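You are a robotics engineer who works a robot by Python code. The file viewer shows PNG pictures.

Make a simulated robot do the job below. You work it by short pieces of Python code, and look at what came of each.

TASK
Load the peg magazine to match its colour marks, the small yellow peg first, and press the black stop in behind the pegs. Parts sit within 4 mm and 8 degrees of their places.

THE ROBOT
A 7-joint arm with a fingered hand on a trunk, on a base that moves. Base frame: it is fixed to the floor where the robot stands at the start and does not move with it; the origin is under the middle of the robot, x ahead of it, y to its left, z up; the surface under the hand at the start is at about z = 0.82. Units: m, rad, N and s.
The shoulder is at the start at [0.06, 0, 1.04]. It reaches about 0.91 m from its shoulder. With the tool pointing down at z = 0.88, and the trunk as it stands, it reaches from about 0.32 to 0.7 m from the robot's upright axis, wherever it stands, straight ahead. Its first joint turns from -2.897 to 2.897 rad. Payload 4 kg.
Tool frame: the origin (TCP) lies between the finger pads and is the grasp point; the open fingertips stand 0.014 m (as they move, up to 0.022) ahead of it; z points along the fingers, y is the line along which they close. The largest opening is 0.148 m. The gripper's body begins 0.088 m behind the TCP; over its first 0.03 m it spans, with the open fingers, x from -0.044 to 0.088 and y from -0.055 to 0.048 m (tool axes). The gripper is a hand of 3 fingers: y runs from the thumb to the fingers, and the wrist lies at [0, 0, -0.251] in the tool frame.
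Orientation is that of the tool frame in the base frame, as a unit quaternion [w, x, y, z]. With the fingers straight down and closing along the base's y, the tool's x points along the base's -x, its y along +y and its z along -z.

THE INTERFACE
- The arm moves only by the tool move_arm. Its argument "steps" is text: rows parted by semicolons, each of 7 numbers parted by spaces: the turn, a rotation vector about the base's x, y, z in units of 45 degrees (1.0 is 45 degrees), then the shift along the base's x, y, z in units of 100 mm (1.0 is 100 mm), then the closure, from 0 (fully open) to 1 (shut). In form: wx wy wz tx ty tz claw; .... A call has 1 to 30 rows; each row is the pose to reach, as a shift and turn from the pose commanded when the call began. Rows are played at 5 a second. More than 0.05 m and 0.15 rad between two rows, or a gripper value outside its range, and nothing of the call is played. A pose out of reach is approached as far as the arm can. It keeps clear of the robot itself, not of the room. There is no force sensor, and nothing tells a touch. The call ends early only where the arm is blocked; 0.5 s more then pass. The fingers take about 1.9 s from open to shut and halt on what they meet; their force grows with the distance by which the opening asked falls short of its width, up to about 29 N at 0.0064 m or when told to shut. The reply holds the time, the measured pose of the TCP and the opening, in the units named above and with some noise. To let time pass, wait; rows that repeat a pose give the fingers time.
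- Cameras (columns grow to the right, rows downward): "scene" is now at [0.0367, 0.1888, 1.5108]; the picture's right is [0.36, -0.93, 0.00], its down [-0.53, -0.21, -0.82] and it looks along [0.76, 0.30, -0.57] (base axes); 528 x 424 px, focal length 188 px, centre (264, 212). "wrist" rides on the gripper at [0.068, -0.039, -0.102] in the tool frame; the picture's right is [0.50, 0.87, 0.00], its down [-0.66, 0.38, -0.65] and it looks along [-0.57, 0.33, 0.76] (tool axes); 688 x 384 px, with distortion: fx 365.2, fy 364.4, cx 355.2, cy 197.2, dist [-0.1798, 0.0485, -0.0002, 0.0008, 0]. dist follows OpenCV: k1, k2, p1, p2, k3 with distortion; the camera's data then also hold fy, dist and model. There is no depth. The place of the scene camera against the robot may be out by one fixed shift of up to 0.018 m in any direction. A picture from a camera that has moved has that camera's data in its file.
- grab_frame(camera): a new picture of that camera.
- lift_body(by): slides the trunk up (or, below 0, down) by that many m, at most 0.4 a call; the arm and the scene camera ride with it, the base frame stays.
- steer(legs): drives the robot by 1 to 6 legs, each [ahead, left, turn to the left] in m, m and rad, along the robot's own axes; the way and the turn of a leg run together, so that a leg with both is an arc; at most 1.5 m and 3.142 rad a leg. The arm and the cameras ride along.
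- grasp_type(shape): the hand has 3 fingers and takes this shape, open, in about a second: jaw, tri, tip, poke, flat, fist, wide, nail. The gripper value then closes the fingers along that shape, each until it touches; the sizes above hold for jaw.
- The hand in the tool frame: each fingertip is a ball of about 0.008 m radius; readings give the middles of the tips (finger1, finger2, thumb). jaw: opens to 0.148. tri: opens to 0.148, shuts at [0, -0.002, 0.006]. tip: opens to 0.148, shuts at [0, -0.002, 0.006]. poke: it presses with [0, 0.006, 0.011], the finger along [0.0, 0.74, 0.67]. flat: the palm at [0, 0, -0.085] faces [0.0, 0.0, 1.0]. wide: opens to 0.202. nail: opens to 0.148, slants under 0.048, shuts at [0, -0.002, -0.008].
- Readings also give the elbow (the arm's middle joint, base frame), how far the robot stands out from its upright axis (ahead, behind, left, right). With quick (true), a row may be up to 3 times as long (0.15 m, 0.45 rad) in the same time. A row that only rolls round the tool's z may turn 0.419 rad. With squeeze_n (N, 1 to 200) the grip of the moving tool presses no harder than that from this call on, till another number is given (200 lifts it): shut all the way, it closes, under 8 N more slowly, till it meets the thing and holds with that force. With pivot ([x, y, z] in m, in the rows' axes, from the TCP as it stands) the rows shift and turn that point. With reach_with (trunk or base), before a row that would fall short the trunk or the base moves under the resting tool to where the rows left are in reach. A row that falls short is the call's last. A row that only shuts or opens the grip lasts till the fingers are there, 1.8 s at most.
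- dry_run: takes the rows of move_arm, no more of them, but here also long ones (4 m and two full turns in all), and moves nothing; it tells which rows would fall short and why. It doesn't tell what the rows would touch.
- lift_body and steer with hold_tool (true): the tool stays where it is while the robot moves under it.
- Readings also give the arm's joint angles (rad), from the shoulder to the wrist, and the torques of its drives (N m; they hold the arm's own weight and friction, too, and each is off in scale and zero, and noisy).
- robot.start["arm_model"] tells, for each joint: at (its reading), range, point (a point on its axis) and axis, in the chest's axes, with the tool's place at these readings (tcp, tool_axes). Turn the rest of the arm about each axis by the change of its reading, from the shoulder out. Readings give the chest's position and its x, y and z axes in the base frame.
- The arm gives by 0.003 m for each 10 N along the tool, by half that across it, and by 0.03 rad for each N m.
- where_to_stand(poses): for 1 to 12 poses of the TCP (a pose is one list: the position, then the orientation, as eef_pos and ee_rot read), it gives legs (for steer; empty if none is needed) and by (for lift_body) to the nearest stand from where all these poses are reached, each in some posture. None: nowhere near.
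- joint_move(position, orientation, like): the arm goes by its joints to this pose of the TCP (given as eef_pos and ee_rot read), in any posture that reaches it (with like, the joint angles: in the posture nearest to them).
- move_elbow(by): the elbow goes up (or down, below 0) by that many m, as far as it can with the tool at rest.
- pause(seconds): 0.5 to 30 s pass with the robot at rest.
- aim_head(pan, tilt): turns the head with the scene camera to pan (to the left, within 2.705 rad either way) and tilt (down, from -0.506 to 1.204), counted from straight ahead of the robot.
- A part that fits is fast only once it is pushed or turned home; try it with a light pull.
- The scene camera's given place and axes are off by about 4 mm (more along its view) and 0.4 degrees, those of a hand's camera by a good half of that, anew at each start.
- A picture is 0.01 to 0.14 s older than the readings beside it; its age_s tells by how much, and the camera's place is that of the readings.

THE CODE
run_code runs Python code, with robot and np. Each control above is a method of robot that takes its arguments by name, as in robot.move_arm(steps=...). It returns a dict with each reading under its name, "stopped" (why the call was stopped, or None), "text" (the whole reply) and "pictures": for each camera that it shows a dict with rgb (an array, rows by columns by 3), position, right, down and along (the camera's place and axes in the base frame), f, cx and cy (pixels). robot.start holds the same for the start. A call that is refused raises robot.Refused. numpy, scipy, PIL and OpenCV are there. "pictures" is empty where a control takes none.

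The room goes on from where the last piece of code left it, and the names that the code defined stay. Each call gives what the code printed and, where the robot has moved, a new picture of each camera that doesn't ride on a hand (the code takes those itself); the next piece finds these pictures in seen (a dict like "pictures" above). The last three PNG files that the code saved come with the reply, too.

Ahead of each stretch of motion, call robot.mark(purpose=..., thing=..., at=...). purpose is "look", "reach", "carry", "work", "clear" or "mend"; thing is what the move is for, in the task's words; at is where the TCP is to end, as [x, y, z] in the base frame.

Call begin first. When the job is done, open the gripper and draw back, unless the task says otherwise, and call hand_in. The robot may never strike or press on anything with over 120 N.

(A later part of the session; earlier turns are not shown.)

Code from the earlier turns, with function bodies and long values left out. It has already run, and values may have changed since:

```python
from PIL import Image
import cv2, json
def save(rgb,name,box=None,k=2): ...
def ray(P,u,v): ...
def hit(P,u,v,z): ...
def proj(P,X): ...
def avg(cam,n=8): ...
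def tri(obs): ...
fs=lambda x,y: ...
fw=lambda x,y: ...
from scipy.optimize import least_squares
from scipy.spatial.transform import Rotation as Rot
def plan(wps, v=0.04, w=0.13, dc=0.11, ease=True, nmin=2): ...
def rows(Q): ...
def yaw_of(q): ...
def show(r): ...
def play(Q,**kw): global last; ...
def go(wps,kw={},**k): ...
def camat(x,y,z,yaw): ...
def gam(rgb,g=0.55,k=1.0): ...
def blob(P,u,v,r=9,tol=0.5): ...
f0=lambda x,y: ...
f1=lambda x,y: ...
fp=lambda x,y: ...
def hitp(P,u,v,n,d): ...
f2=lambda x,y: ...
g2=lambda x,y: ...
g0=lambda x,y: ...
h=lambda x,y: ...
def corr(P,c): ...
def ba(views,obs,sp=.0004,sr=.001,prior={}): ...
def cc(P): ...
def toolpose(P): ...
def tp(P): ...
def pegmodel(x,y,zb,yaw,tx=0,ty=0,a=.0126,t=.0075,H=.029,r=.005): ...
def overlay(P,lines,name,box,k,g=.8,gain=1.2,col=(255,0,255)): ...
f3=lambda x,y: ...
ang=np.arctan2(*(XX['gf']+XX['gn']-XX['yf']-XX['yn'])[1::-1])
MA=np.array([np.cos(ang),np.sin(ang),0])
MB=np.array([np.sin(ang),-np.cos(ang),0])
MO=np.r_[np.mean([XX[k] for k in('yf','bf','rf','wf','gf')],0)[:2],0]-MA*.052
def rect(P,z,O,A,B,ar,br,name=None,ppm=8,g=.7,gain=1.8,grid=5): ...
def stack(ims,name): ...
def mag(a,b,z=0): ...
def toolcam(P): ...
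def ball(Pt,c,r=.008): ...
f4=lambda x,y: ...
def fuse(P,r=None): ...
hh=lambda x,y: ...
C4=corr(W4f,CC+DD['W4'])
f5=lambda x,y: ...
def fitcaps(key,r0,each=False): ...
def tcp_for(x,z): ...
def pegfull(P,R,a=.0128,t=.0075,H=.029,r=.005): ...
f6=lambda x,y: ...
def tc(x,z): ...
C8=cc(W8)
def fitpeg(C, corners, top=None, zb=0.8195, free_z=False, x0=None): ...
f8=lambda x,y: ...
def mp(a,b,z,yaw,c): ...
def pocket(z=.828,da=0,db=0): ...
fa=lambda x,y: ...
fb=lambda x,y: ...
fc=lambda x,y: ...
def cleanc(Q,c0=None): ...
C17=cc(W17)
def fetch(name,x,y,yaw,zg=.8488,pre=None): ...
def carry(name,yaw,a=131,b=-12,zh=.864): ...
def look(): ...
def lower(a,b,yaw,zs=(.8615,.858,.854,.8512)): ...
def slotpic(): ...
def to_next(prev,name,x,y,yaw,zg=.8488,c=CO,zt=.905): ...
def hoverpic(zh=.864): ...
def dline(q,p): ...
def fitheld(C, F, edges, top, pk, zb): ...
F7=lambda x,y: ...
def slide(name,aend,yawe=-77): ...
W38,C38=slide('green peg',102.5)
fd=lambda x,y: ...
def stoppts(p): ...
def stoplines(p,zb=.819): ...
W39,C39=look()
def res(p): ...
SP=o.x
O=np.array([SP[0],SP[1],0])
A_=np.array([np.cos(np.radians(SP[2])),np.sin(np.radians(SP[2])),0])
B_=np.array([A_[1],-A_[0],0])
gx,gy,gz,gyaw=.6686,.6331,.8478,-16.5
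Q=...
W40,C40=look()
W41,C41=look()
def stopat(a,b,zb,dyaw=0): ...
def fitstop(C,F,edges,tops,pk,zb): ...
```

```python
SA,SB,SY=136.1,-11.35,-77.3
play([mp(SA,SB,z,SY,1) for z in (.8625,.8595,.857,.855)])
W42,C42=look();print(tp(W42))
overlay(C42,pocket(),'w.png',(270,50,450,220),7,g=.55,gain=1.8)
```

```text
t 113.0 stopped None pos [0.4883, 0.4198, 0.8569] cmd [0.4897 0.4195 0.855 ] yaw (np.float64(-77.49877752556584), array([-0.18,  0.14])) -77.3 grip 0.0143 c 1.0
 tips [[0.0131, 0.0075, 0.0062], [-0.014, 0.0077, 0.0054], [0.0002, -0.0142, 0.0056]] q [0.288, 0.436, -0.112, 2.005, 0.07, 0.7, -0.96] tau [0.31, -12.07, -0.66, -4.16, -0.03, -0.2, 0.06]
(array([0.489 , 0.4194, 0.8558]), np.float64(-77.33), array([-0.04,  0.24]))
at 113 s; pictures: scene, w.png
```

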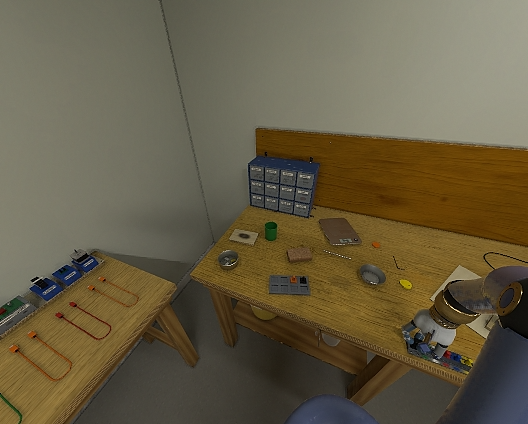

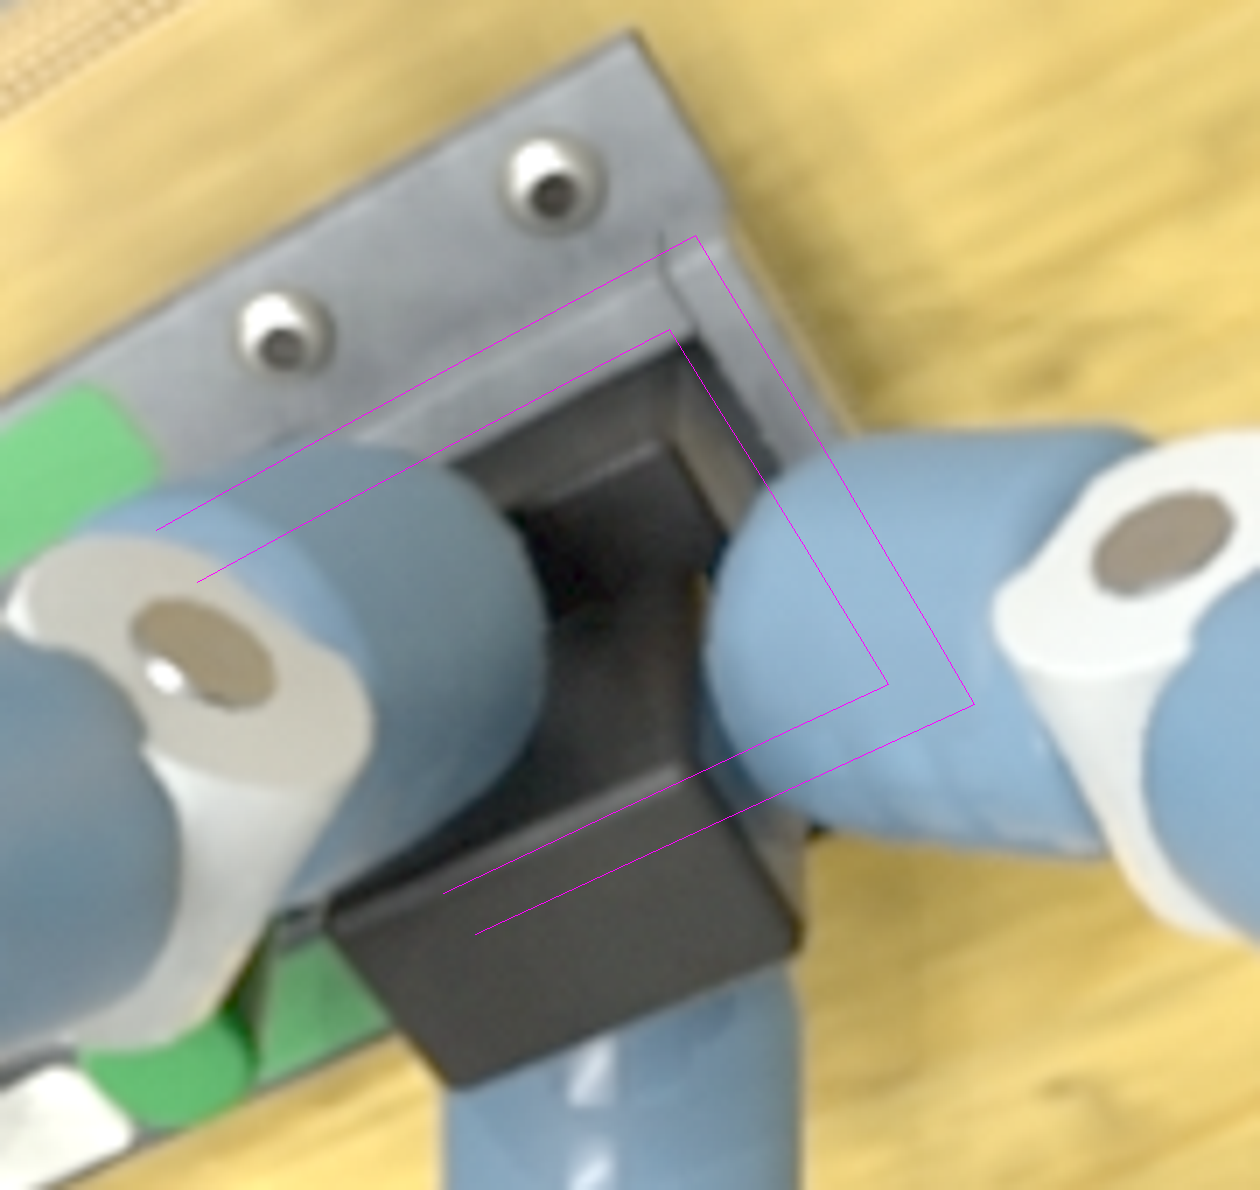

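```python
robot.mark(purpose='work',thing='black stop',at=list(mag(SA,SB,.8495)))
play([mp(SA,SB,z,SY,1) for z in (.8535,.852,.8505,.8495)])
W43,C43=look();print(tp(W43))
overlay(C43,pocket(da=1,db=.4)+stopat(133,-11.6,.8225)[1::2],'w.png',(270,50,450,220),7,g=.55,gain=1.8)
```

```text
t 114.0 stopped None pos [0.4885, 0.4194, 0.8548] cmd [0.4897 0.4195 0.8495] yaw (np.float64(-77.49902652406955), array([-0.21,  0.47])) -77.3 grip 0.0165 c 1.0
 tips [[0.0116, 0.0061, 0.0053], [-0.0133, 0.0067, 0.0046], [-0.0006, -0.0136, 0.0052]] q [0.286, 0.44, -0.112, 2.009, 0.068, 0.689, -0.958] tau [0.56, -6.95, -0.28, -2.08, 0.0, -0.51, 0.0]
(array([0.489 , 0.4198, 0.8521]), np.float64(-77.44), array([-0.2,  0.5]))
at 114 s; pictures: scene, w.png
```

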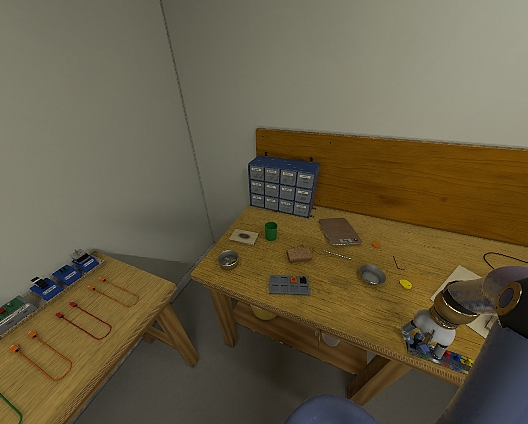

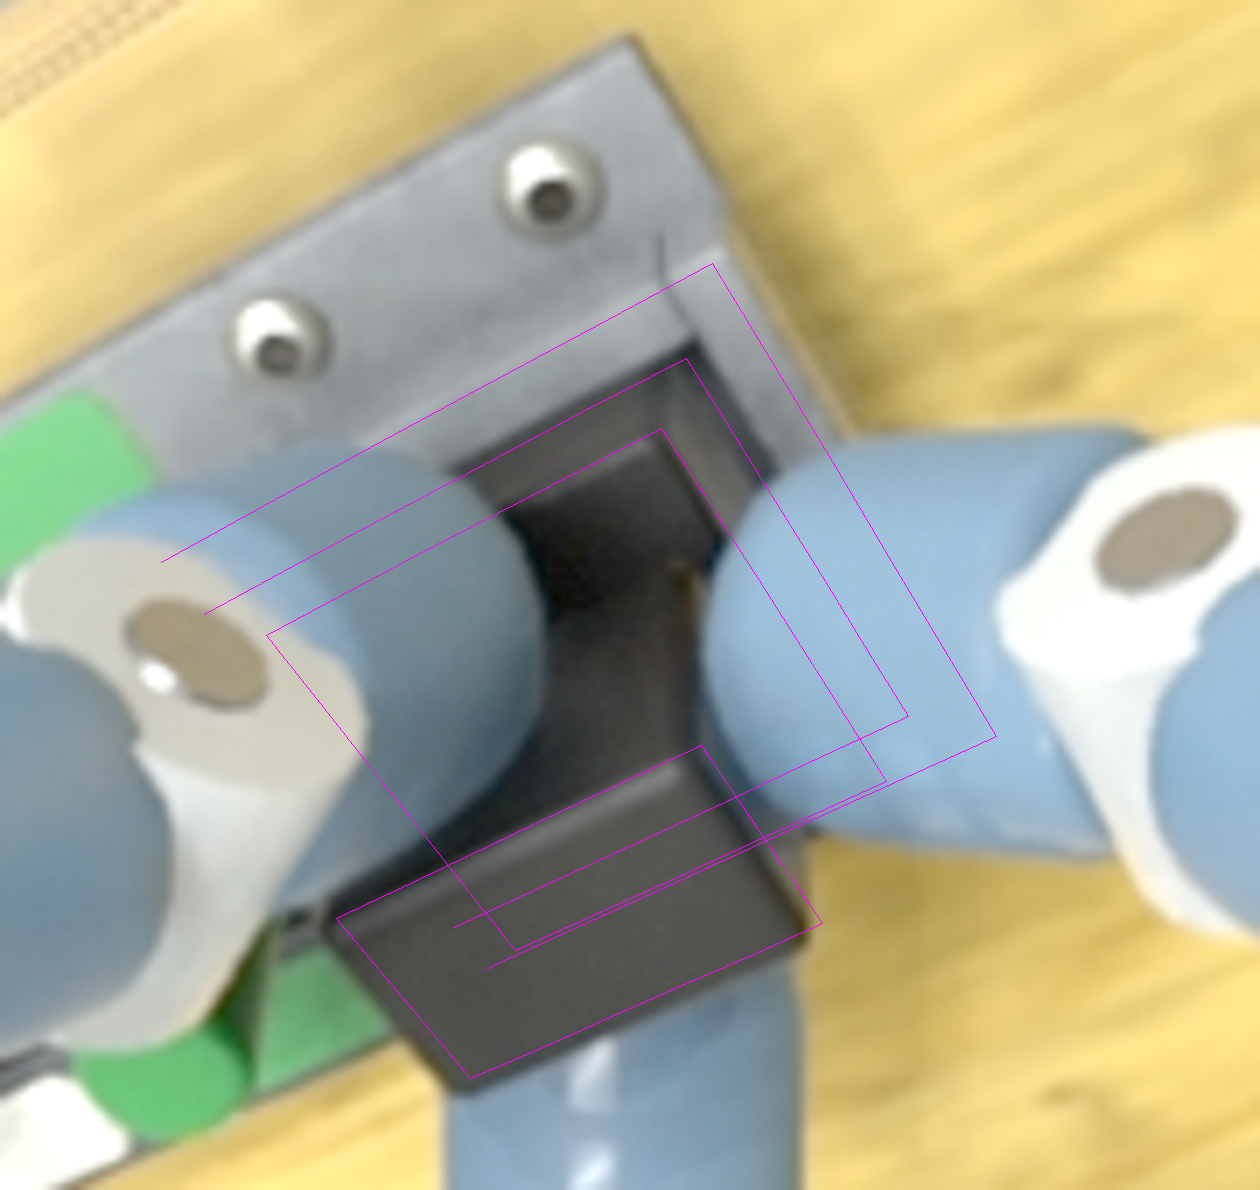

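```python
play([mp(SA,SB,z,SY,1) for z in (.848,.8465,.845)])
W44,C44=look();print(tp(W44))
save(gam(W44['rgb'],.55,1.8),'w.png',(270,50,450,220),7)
```

```text
t 114.9 stopped None pos [0.488, 0.4183, 0.8543] cmd [0.4897 0.4195 0.845 ] yaw (np.float64(-77.66072030342144), array([-0.32,  0.7 ])) -77.3 grip 0.017 c 1.0
 tips [[0.0116, 0.0061, 0.0053], [-0.012, 0.007, 0.0043], [-0.0006, -0.0136, 0.0052]] q [0.286, 0.442, -0.113, 2.011, 0.068, 0.682, -0.955] tau [0.75, -4.68, -0.02, -0.68, 0.07, -0.66, -0.1]
(array([0.4887, 0.4192, 0.85  ]), np.float64(-77.61), array([-0.34,  0.6 ]))
at 115 s; pictures: scene, w.png
```

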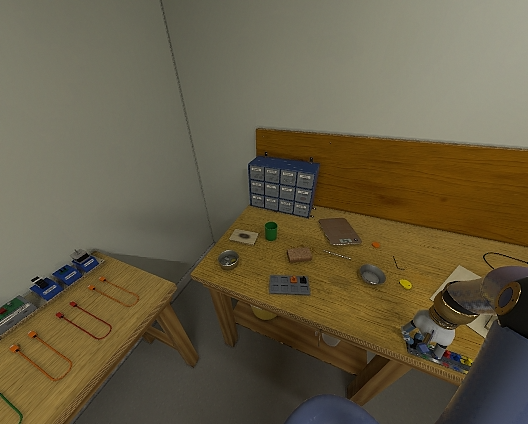

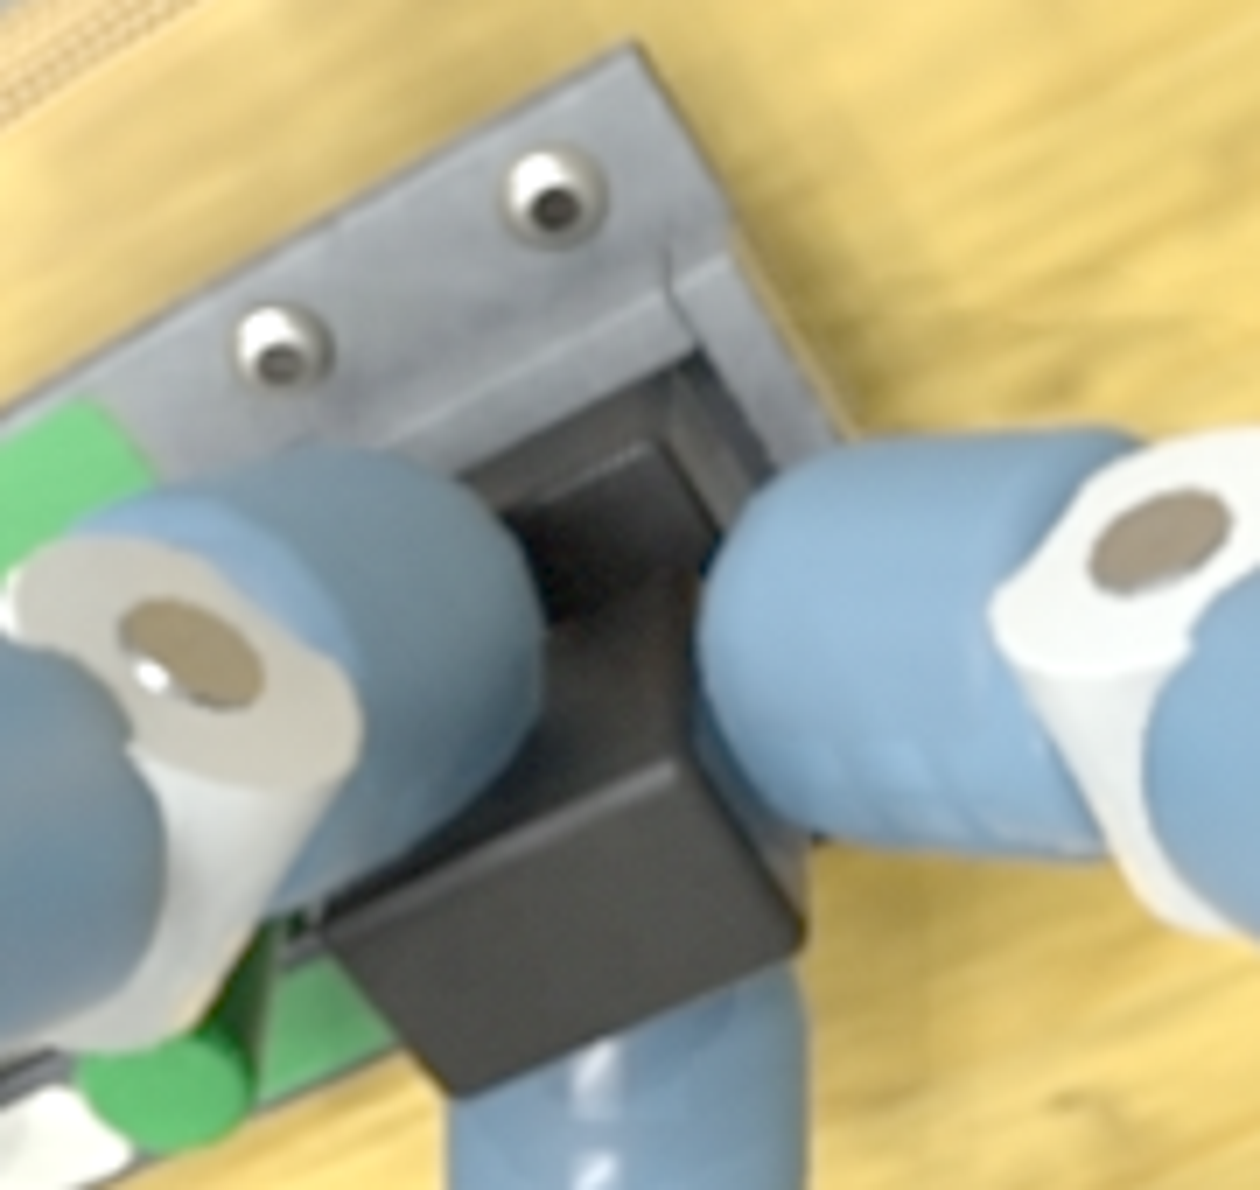

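```python
play([mp(SA,SB,z,SY,1) for z in (.8433,.8416,.840)])
W45,C45=look();print(tp(W45))
save(gam(W45['rgb'],.55,1.8),'w.png',(270,50,450,220),7)
```

```text
t 115.8 stopped None pos [0.4874, 0.4188, 0.8534] cmd [0.4897 0.4195 0.84  ] yaw (np.float64(-77.82252799006888), array([-0.41,  0.77])) -77.3 grip 0.0181 c 1.0
 tips [[0.0116, 0.0061, 0.0053], [-0.0117, 0.0066, 0.0033], [-0.0006, -0.0136, 0.0052]] q [0.284, 0.443, -0.113, 2.012, 0.068, 0.677, -0.953] tau [-0.34, -0.59, 0.51, 1.12, 0.2, -1.12, -0.07]
(array([0.4886, 0.4194, 0.8468]), np.float64(-77.75), array([-0.36,  0.78]))
at 116 s; pictures: scene, w.png
```

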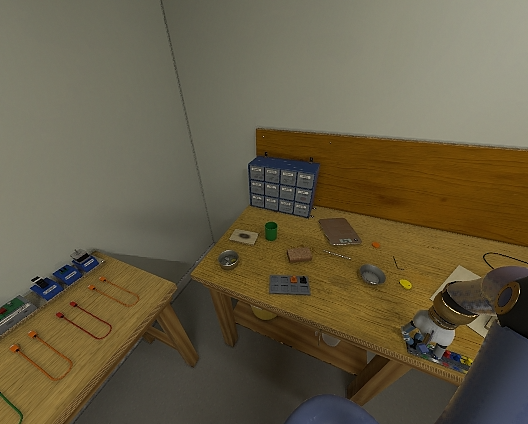

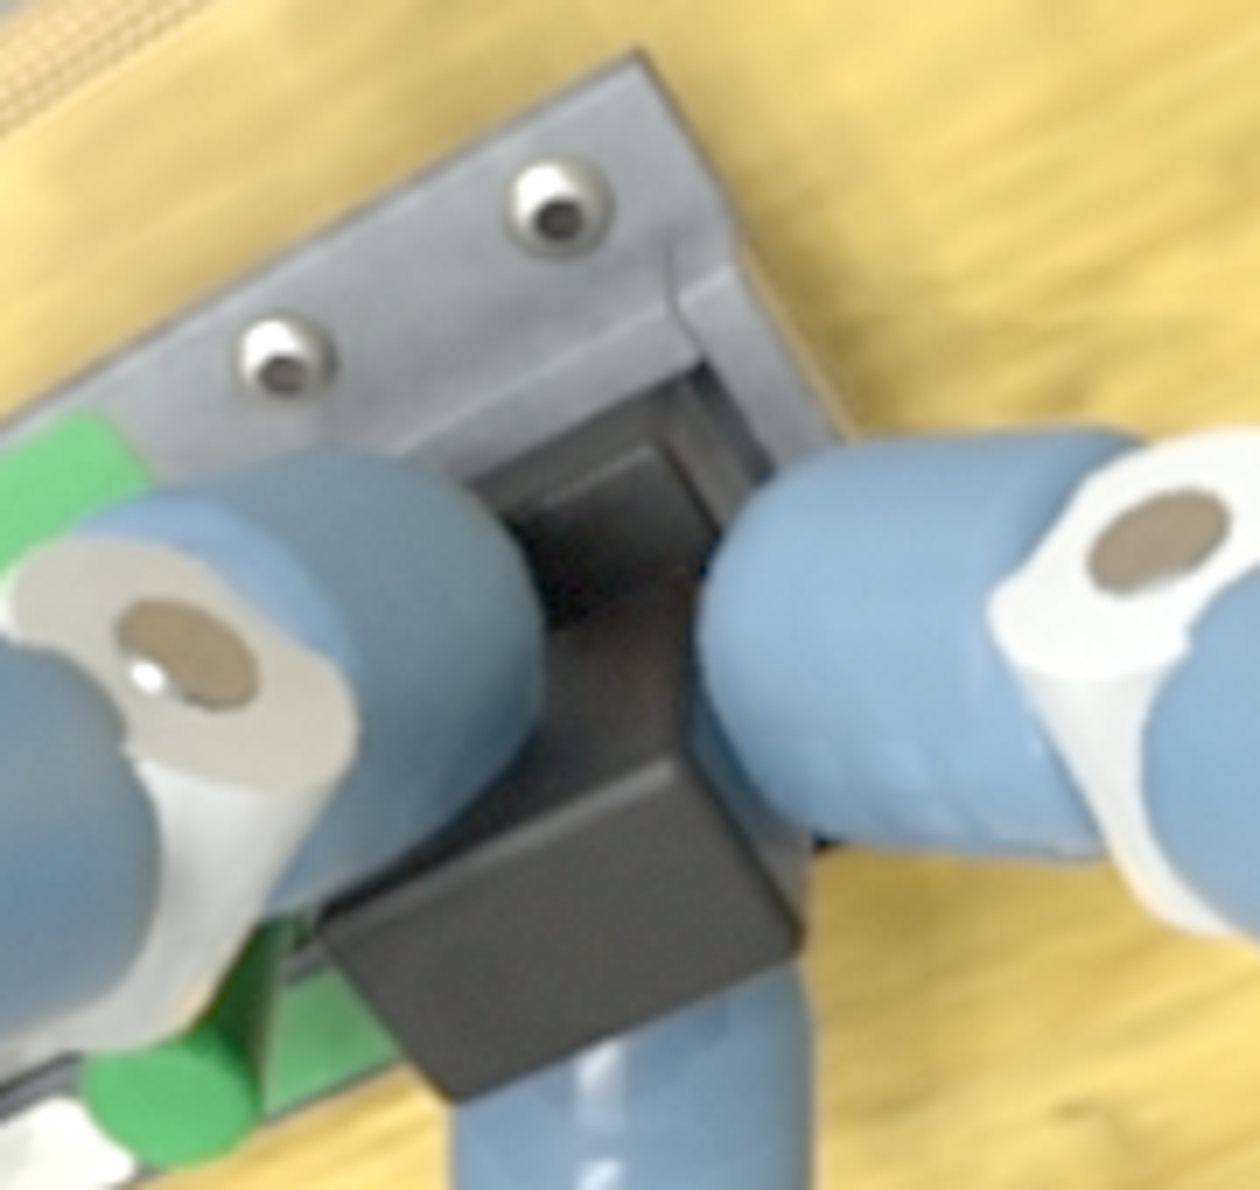

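```python
play([mp(SA+.3,SB+.3,z,SY,1) for z in (.838,.836)])
W46,C46=look();print(tp(W46))
ims=[]
for P in (W44,W45,W46):
    save(gam(P['rgb'],.5,2.2),'w.png',(325,85,395,130),14);ims.append(Image.open('w.png').copy())
stack(ims[1:],'w.png')
for nm,P in dict(W41=W41,W42=W42,W43=W43,W44=W44,W45=W45,W46=W46).items():
    g=P['rgb'].mean(2).astype(np.float32);s=np.arange(0,26,.5)
    pr=np.mean([cv2.remap(g,(347+k*.89+s*.45).astype(np.float32)[None],(95-k*.45+s*.89).astype(np.float32)[None],cv2.INTER_LINEAR)[0] for k in range(0,8)],0)
    print(nm,np.round(pr[10:]).astype(int).tolist())
```

```text
t 116.4 stopped None pos [0.4873, 0.4189, 0.8516] cmd [0.49   0.4197 0.836 ] yaw (np.float64(-77.9133034631907), array([-0.59,  0.92])) -77.3 grip 0.019 c 1.0
 tips [[0.0116, 0.0061, 0.0053], [-0.0119, 0.0083, 0.0023], [-0.0006, -0.0136, 0.0052]] q [0.284, 0.445, -0.113, 2.014, 0.066, 0.672, -0.951] tau [-0.49, 3.94, 0.73, 3.1, 0.19, -1.23, -0.12]
(array([0.4884, 0.419 , 0.8444]), np.float64(-77.84), array([-0.48,  1.  ]))
W41 [9, 10, 10, 11, 12, 14, 18, 23, 29, 34, 37, 38, 36, 32, 28, 24, 23, 22, 22, 22, 22, 22, 22, 22, 22, 22, 22, 22, 22, 22, 22, 22, 22, 21, 21, 21, 23, 25, 26, 24, 21, 17]
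W42 [61, 60, 59, 58, 57, 56, 54, 54, 53, 53, 51, 48, 41, 32, 22, 15, 12, 11, 12, 13, 13, 13, 14, 15, 16, 16, 17, 18, 18, 18, 18, 18, 18, 18, 19, 21, 24, 25, 23, 19, 15, 13]
W43 [68, 66, 65, 64, 63, 62, 60, 59, 58, 57, 56, 55, 53, 48, 40, 31, 24, 19, 17, 17, 17, 18, 18, 18, 19, 19, 20, 20, 21, 21, 20, 20, 20, 22, 24, 26, 24, 21, 18, 15, 14, 13]
W44 [69, 68, 66, 63, 62, 61, 60, 59, 58, 58, 57, 56, 55, 54, 53, 51, 46, 38, 29, 21, 18, 17, 17, 17, 18, 18, 18, 19, 19, 19, 19, 19, 19, 20, 21, 24, 24, 22, 19, 16, 14, 13]
W45 [61, 64, 67, 68, 68, 66, 64, 62, 61, 60, 59, 58, 57, 56, 54, 53, 52, 52, 50, 47, 41, 32, 24, 19, 17, 18, 18, 18, 19, 19, 19, 19, 19, 19, 19, 21, 23, 25, 24, 22, 19, 17]
W46 [57, 58, 60, 63, 65, 66, 65, 62, 60, 58, 57, 57, 56, 55, 53, 51, 50, 49, 48, 48, 46, 41, 35, 27, 21, 17, 16, 17, 17, 17, 18, 18, 18, 18, 17, 18, 19, 22, 23, 23, 21, 18]
at 116 s; pictures: scene, w.png
```

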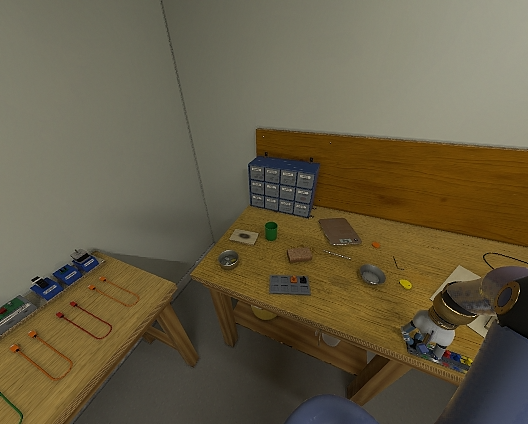

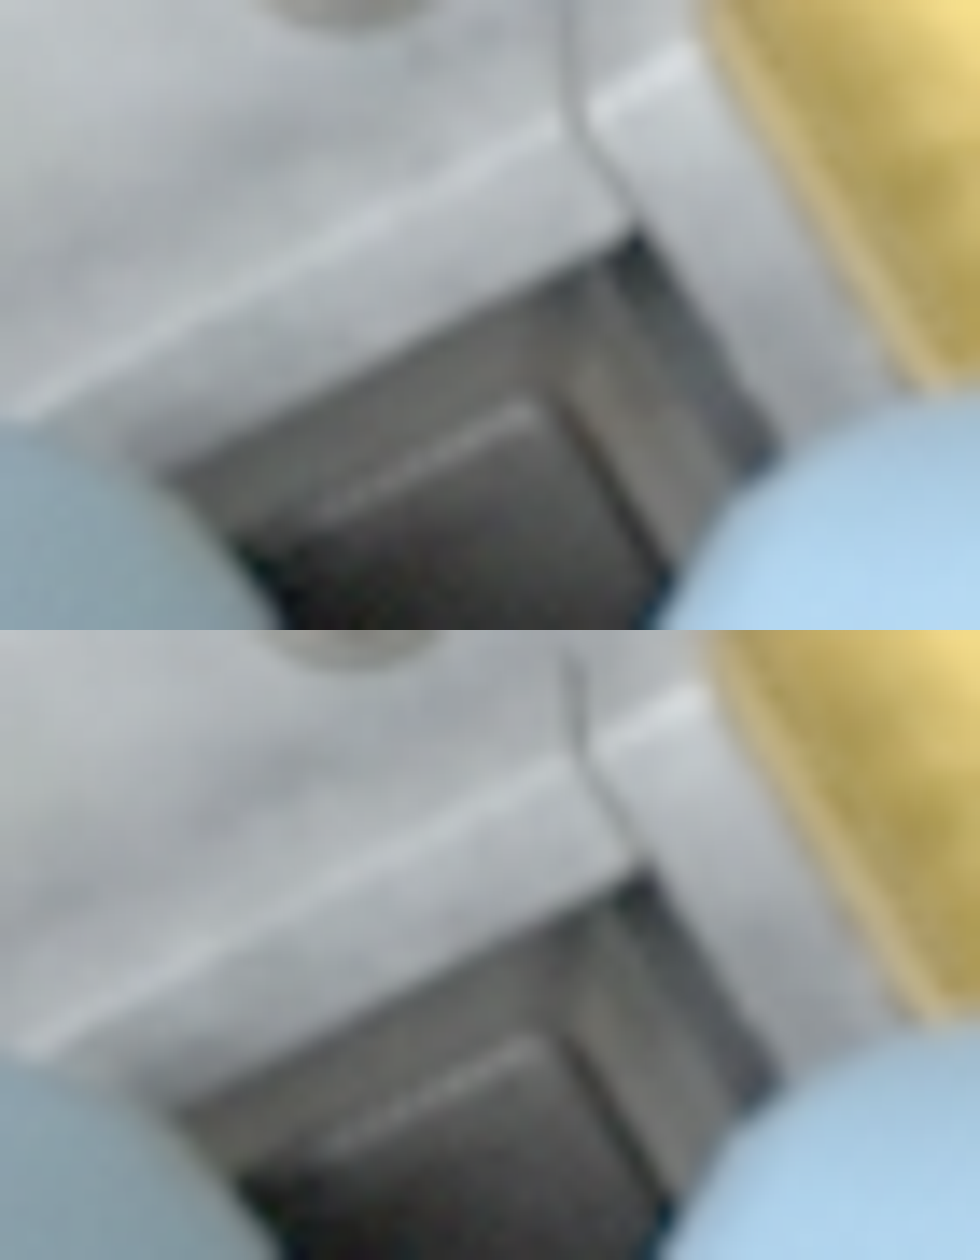

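```python
def prof(P):
    g=P['rgb'].mean(2).astype(np.float32);s=np.arange(0,28,.5)
    pr=np.mean([cv2.remap(g,(347+k*.89+s*.45).astype(np.float32)[None],(95-k*.45+s*.89).astype(np.float32)[None],cv2.INTER_LINEAR)[0] for k in range(0,8)],0)
    return np.round(pr[10:]).astype(int).tolist()
robot.mark(purpose='work',thing='black stop',at=list(mag(SA,SB,.855)))
play([mp(SA,SB,z,SY,1) for z in (.840,.846,.851,.854,.8555)])
W47,C47=look();print(tp(W47));print(prof(W47))
save(gam(W47['rgb'],.55,1.8),'w.png',(270,50,450,220),7)
```

```text
t 117.9 stopped None pos [0.4891, 0.4207, 0.8558] cmd [0.4897 0.4195 0.8555] yaw (np.float64(-77.49852903961836), array([-0.02,  0.16])) -77.3 grip 0.0155 c 1.0
 tips [[0.0116, 0.0061, 0.0053], [-0.0127, 0.0076, 0.0047], [-0.0006, -0.0136, 0.0052]] q [0.288, 0.436, -0.11, 2.005, 0.068, 0.7, -0.956] tau [0.64, -12.59, -0.67, -5.03, -0.04, 0.06, 0.01]
(array([0.4891, 0.42  , 0.8554]), np.float64(-77.51), array([-0.01,  0.17]))
[60, 59, 58, 57, 55, 54, 53, 53, 52, 51, 47, 41, 33, 24, 17, 14, 13, 13, 14, 14, 15, 15, 15, 16, 16, 17, 17, 17, 18, 17, 17, 17, 17, 16, 17, 18, 20, 22, 22, 20, 17, 14, 12, 11, 10, 10]
at 118 s; pictures: scene, w.png
```

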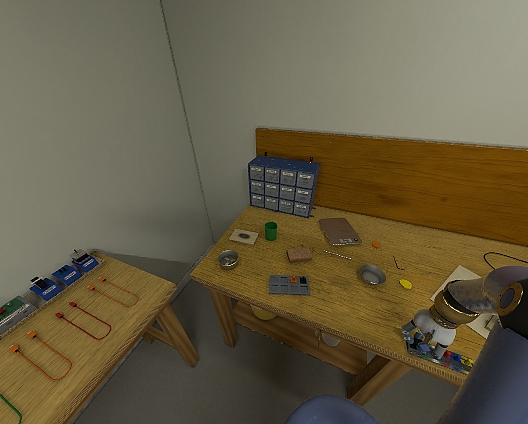

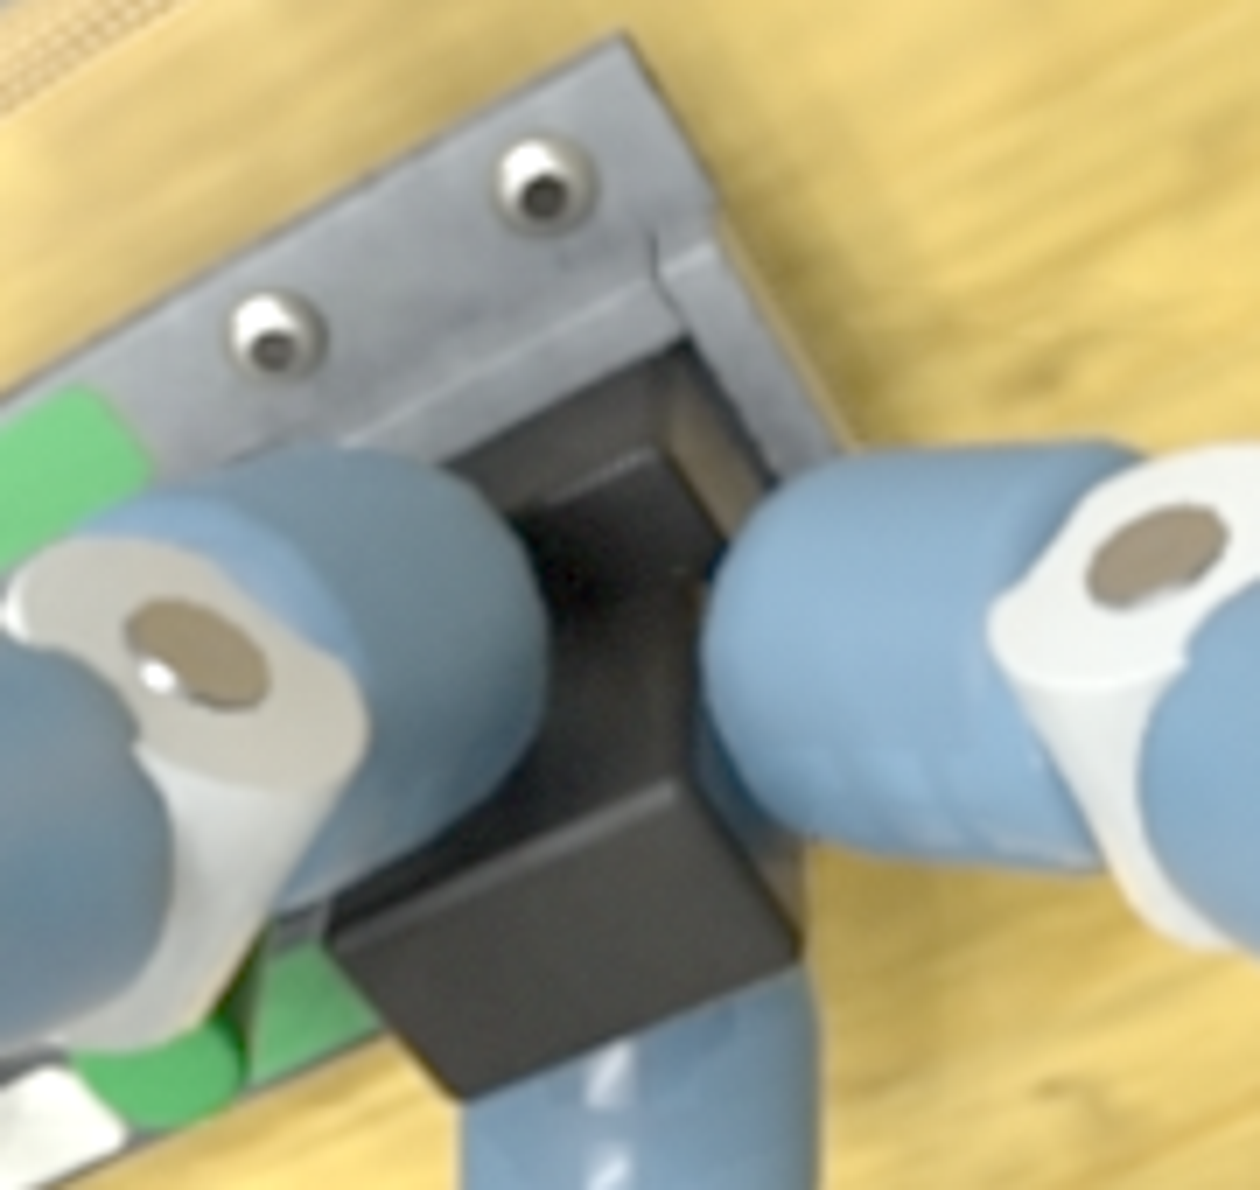

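```python
seq=dict(W41=W41,W42=W42,W43=W43,W44=W44,W45=W45,W46=W46,W47=W47)
def G(P):
    g=np.log(P['rgb'].mean(2)+8).astype(np.float32);g=g-cv2.GaussianBlur(g,(0,0),12);return np.clip(128+g*110,0,255).astype(np.uint8)
ref=W42;Cr=cc(W42);g0=G(ref)
pts=cv2.goodFeaturesToTrack(g0,400,.02,8)[:,0]
X3=[];keep_=[]
for i,(u,v) in enumerate(pts):
    Xf=hit(Cr,u,v,.8228);a,b=(Xf-MO)@MA*1000,(Xf-MO)@MB*1000
    finger=(v>105 and 85<u<630 and v<215) or (v>180 and (90<u<245 or 325<u<395 or 470<u<640))
    if -41<b<-31 and -10<a<151 and not finger: X3.append(Xf);keep_.append(i)
    elif (b>15 or a>160) and b>-45 and not finger and b<110 and not(v>190 and u<335): X3.append(hit(Cr,u,v,.8192));keep_.append(i)
X3=np.array(X3);p0=pts[keep_].astype(np.float32);print(len(p0))
hp=np.array([F7(330,920),F7(805,943),F7(458,1090),F7(680,770),F7(660,442)],np.float32)
for nm,P in seq.items():
    g1=G(P);p1,st,er=cv2.calcOpticalFlowPyrLK(g0,g1,p0,None,winSize=(15,15),maxLevel=2);m=st[:,0]>0
    o=least_squares(lambda c:np.r_[(proj(corr(Cr,c),X3[m])-p1[m]).ravel()],np.zeros(6),loss='soft_l1',f_scale=.2,x_scale=.001)
    Cn=corr(Cr,o.x);t0,R0_=toolpose(Cr);t1,R1_=toolpose(Cn)
    sp=t0+R0_@[0,0,.0286];sp1=t1+R1_@[0,0,.0286]
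    h1,_,_=cv2.calcOpticalFlowPyrLK(g0,g1,hp,None,winSize=(11,11),maxLevel=1)
    d=(t1-t0)*1000;d2=(sp1-sp)*1000
    print(nm,'tcp da,db,dz',np.round([d@MA,d@MB,d[2]],2),'bottom',np.round([d2@MA,d2@MB,d2[2]],2),'rot',np.round(np.degrees(Rot.from_matrix(R1_@R0_.T).as_rotvec())@np.c_[MA,MB,[0,0,1]],2),'med',np.median(np.abs(o.fun)).round(2),'inhand px',(h1-hp).round(1).tolist())
```

```text
7
W41 tcp da,db,dz [-0.12  0.14  9.42] bottom [-0.14  0.01  9.42] rot [ 0.26 -0.03  0.51] med 0.14 inhand px [[0.6000000238418579, 0.20000000298023224], [0.6000000238418579, 0.4000000059604645], [0.5, 0.10000000149011612], [0.699999988079071, 0.30000001192092896], [-16.299999237060547, -1.7999999523162842]]
W42 tcp da,db,dz [ 0.  0. -0.] bottom [ 0.  0. -0.] rot [-0. -0. -0.] med 0.0 inhand px [[0.0, 0.0], [0.0, 0.0], [0.0, 0.0], [0.0, 0.0], [0.0, 0.0]]
W43 tcp da,db,dz [ 0.21  0.04 -0.77] bottom [ 0.13  0.06 -0.77] rot [-0.05 -0.16 -0.06] med 0.08 inhand px [[-0.20000000298023224, 0.6000000238418579], [0.5, -0.6000000238418579], [0.4000000059604645, 0.800000011920929], [-0.20000000298023224, -0.4000000059604645], [-1.100000023841858, -0.20000000298023224]]
W44 tcp da,db,dz [ 0.07 -0.2  -1.78] bottom [-0.07 -0.08 -1.78] rot [-0.23 -0.27 -0.17] med 0.12 inhand px [[-0.6000000238418579, 0.800000011920929], [0.4000000059604645, -0.20000000298023224], [0.10000000149011612, 1.399999976158142], [-0.5, -0.6000000238418579], [-0.8999999761581421, 0.10000000149011612]]
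W45 tcp da,db,dz [ 0.06 -0.57 -2.52] bottom [-0.14 -0.45 -2.52] rot [-0.25 -0.41 -0.28] med 0.11 inhand px [[-1.399999976158142, 1.2999999523162842], [0.30000001192092896, 0.4000000059604645], [-0.30000001192092896, 2.0999999046325684], [-0.699999988079071, -0.699999988079071], [-0.10000000149011612, 1.0]]
W46 tcp da,db,dz [-0.1  -0.69 -3.23] bottom [-0.33 -0.46 -3.22] rot [-0.45 -0.46 -0.31] med 0.12 inhand px [[-1.399999976158142, 1.7000000476837158], [0.5, 0.800000011920929], [-0.20000000298023224, 2.5], [-0.699999988079071, -0.30000001192092896], [0.30000001192092896, 1.600000023841858]]
W47 tcp da,db,dz [ 0.49  0.15 -0.  ] bottom [ 0.5   0.15 -0.  ] rot [-0.    0.03  0.01] med 0.06 inhand px [[-0.10000000149011612, 0.8999999761581421], [0.20000000298023224, 1.600000023841858], [0.6000000238418579, 1.7000000476837158], [-0.5, 2.4000000953674316], [-0.699999988079071, 0.800000011920929]]
at 118 s; pictures: none, as the robot has not moved
```

```python
def side(ims,name):
    o=Image.new('RGB',(sum(i.width for i in ims),max(i.height for i in ims)));x=0
    for i in ims:o.paste(i,(x,0));x+=i.width
    o.save(name)
def crop(P,box,k,g=.5,gain=2.2):
    im=Image.fromarray(gam(P['rgb']*(60/np.median(P['rgb'][60:80,330:350])),g,gain).astype(np.uint8)).crop(box);return im.resize((im.width*k,im.height*k),Image.BICUBIC)
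side([crop(P,(305,85,400,220),8) for P in (W42,W46)],'w.png')
side([crop(P,(305,85,400,220),8) for P in (W41,W47)],'w2.png')
```

```text
at 118 s; pictures: w.png, w2.png
```

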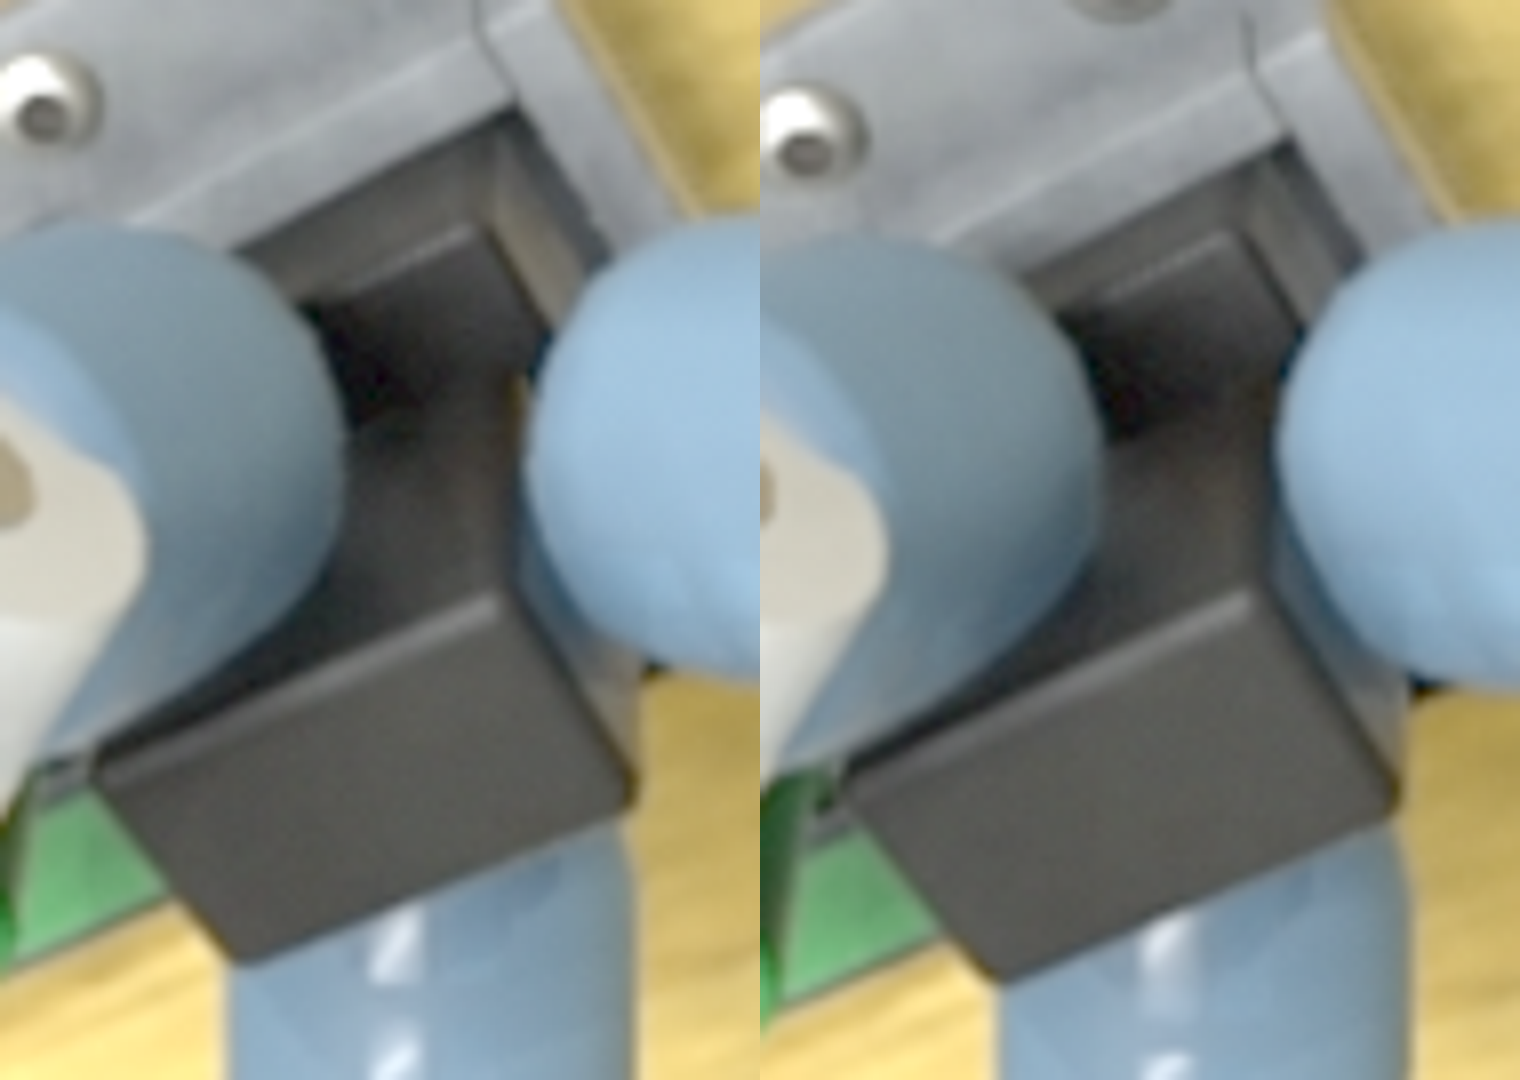

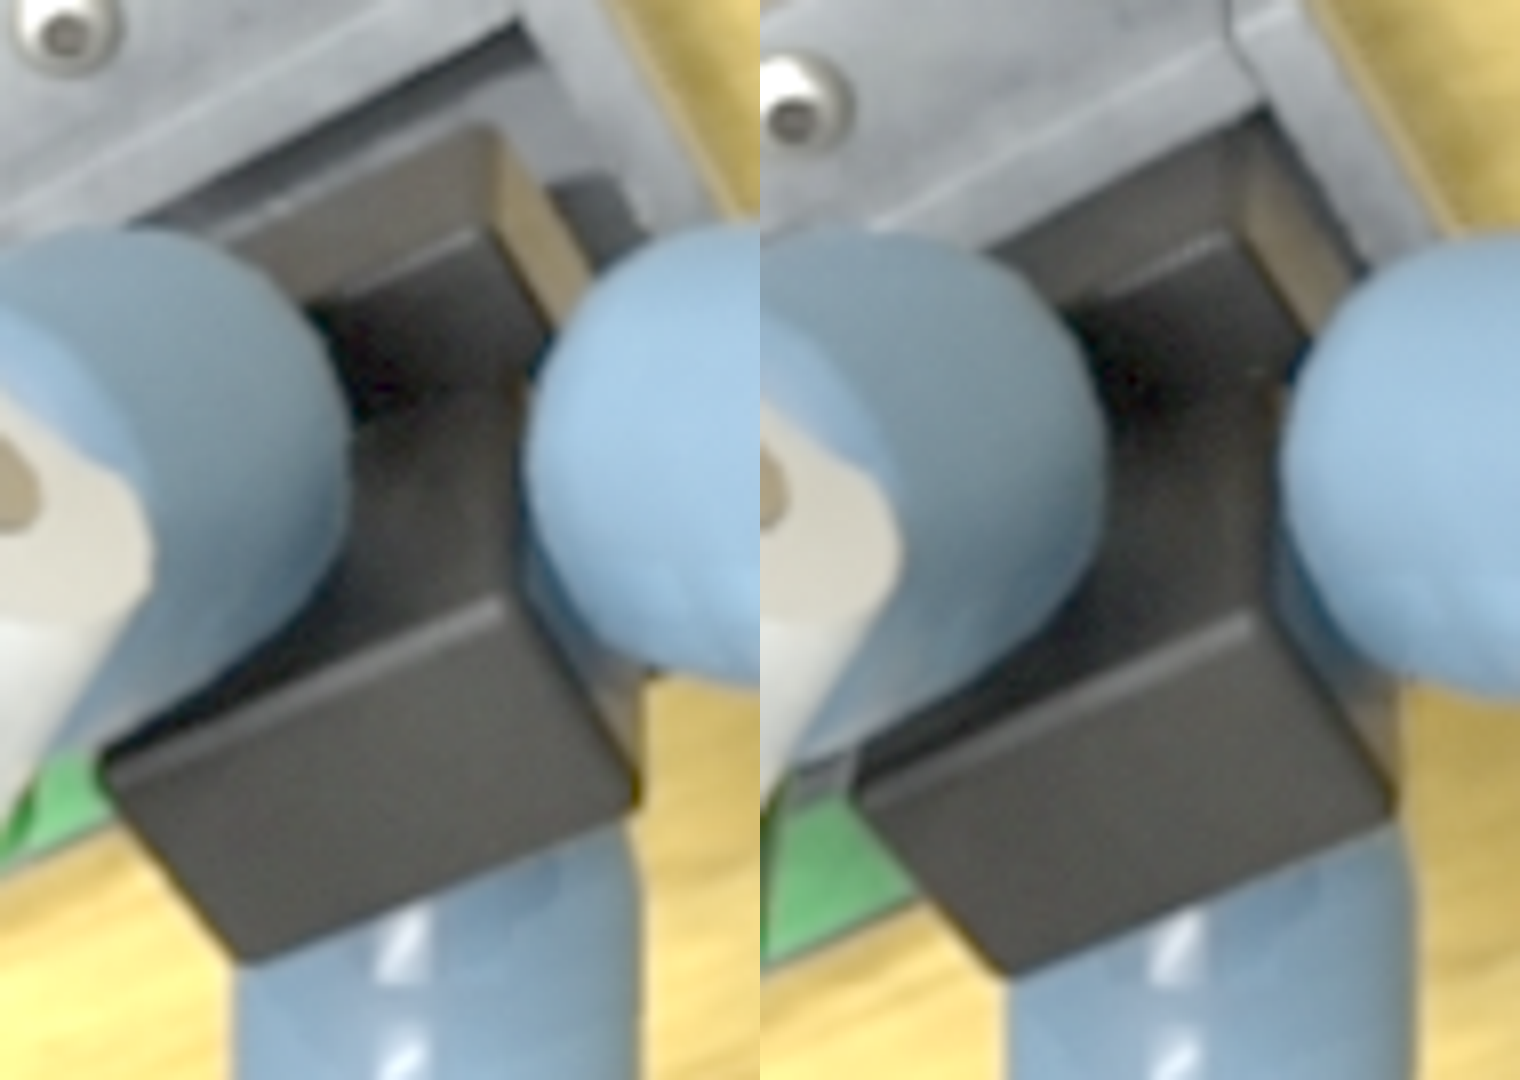

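```python
def edgepos(C,O,A,B,z,s0,s1,t0,t1):
    s=np.arange(s0,s1,.05)/1000;t=np.linspace(t0,t1,15)/1000
    Gd=O+[0,0,z]+s[None,:,None]*A+t[:,None,None]*B
    q=proj(C,Gd.reshape(-1,3)).reshape(len(t),len(s),2).astype(np.float32)
    from scipy.ndimage import map_coordinates,gaussian_filter1d
    im=np.stack([map_coordinates(C['rgb'][...,c],[q[...,1],q[...,0]],order=3) for c in range(3)],-1).mean(0)
    d=np.linalg.norm(np.gradient(gaussian_filter1d(im,2,axis=0),axis=0),axis=1);return round(s[d.argmax()]*1000,2)
zt=.819+.0113
xs=(edgepos(C39,O,A_,B_,.819,-15.5,-11.8,-8,6),edgepos(C39,O,A_,B_,zt,11.5,15,-11.5,-9.5))
ys=(edgepos(C39,O,B_,A_,.819,-15,-11.6,-11,2),edgepos(C39,O,B_,A_,zt,11,14.5,-11.5,-6))
print('stop',xs,xs[1]-xs[0],ys,ys[1]-ys[0])
Oy=np.array([.4999,.3084,0]);Ay=np.array([np.cos(np.radians(-33.7)),np.sin(np.radians(-33.7)),0]);By=np.array([Ay[1],-Ay[0],0])
xs=(edgepos(C8,Oy,Ay,By,.819,-15.5,-11.,-8,6),edgepos(C8,Oy,Ay,By,.827,11,15,-10,-3))
ys=(edgepos(C8,Oy,By,Ay,.819,-15,-11.,-10,2),edgepos(C8,Oy,By,Ay,.827,11,14.5,-10,6))
print('yellow',xs,xs[1]-xs[0],ys,ys[1]-ys[0])
Ob=np.array([.6578,.8276,0]);Ab=np.array([1,.023,0]);Bb=np.array([.023,-1,0])
print('green top',edgepos(C17,Ob,Ab,Bb,.830,-14,-11,0,10),edgepos(C17,Ob,Ab,Bb,.830,11,14,-10,-4))
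print('pocket W4',edgepos(C4,MO,MB,MA,.828,-27,-24,125,143),edgepos(C4,MO,MB,MA,.828,0.3,3,125,143),edgepos(C4,MO,MB,MA,.828,4,7,125,143))
print('pocket W38',edgepos(C38,MO,MB,MA,.828,-27,-23.5,130,144),edgepos(C38,MO,MB,MA,.828,0.5,3.5,143,145.5),'len',edgepos(C38,MO,MA,MB,.8305,116.5,120,-23,-21),edgepos(C38,MO,MA,MB,.828,145,148.5,-22,-8))
rect(C38,.828,MO,MA,MB,(105,155),(-35,10),'w.png',ppm=20,g=.8,gain=1.6,grid=2)
rect(C8,.827,Oy,Ay,By,(-20,20),(-20,20),'w2.png',ppm=24,g=.9,gain=1.2,grid=2)
```

```text
stop (np.float64(-13.35), np.float64(13.2)) 26.549999999999997 (np.float64(-12.8), np.float64(12.7)) 25.5
yellow (np.float64(-12.55), np.float64(13.3)) 25.85 (np.float64(-11.3), np.float64(13.05)) 24.35
green top -12.7 13.65
pocket W4 -25.5 1.6 5.6
pocket W38 -24.9 2.4 len 116.75 148.25
at 118 s; pictures: w.png, w2.png
```

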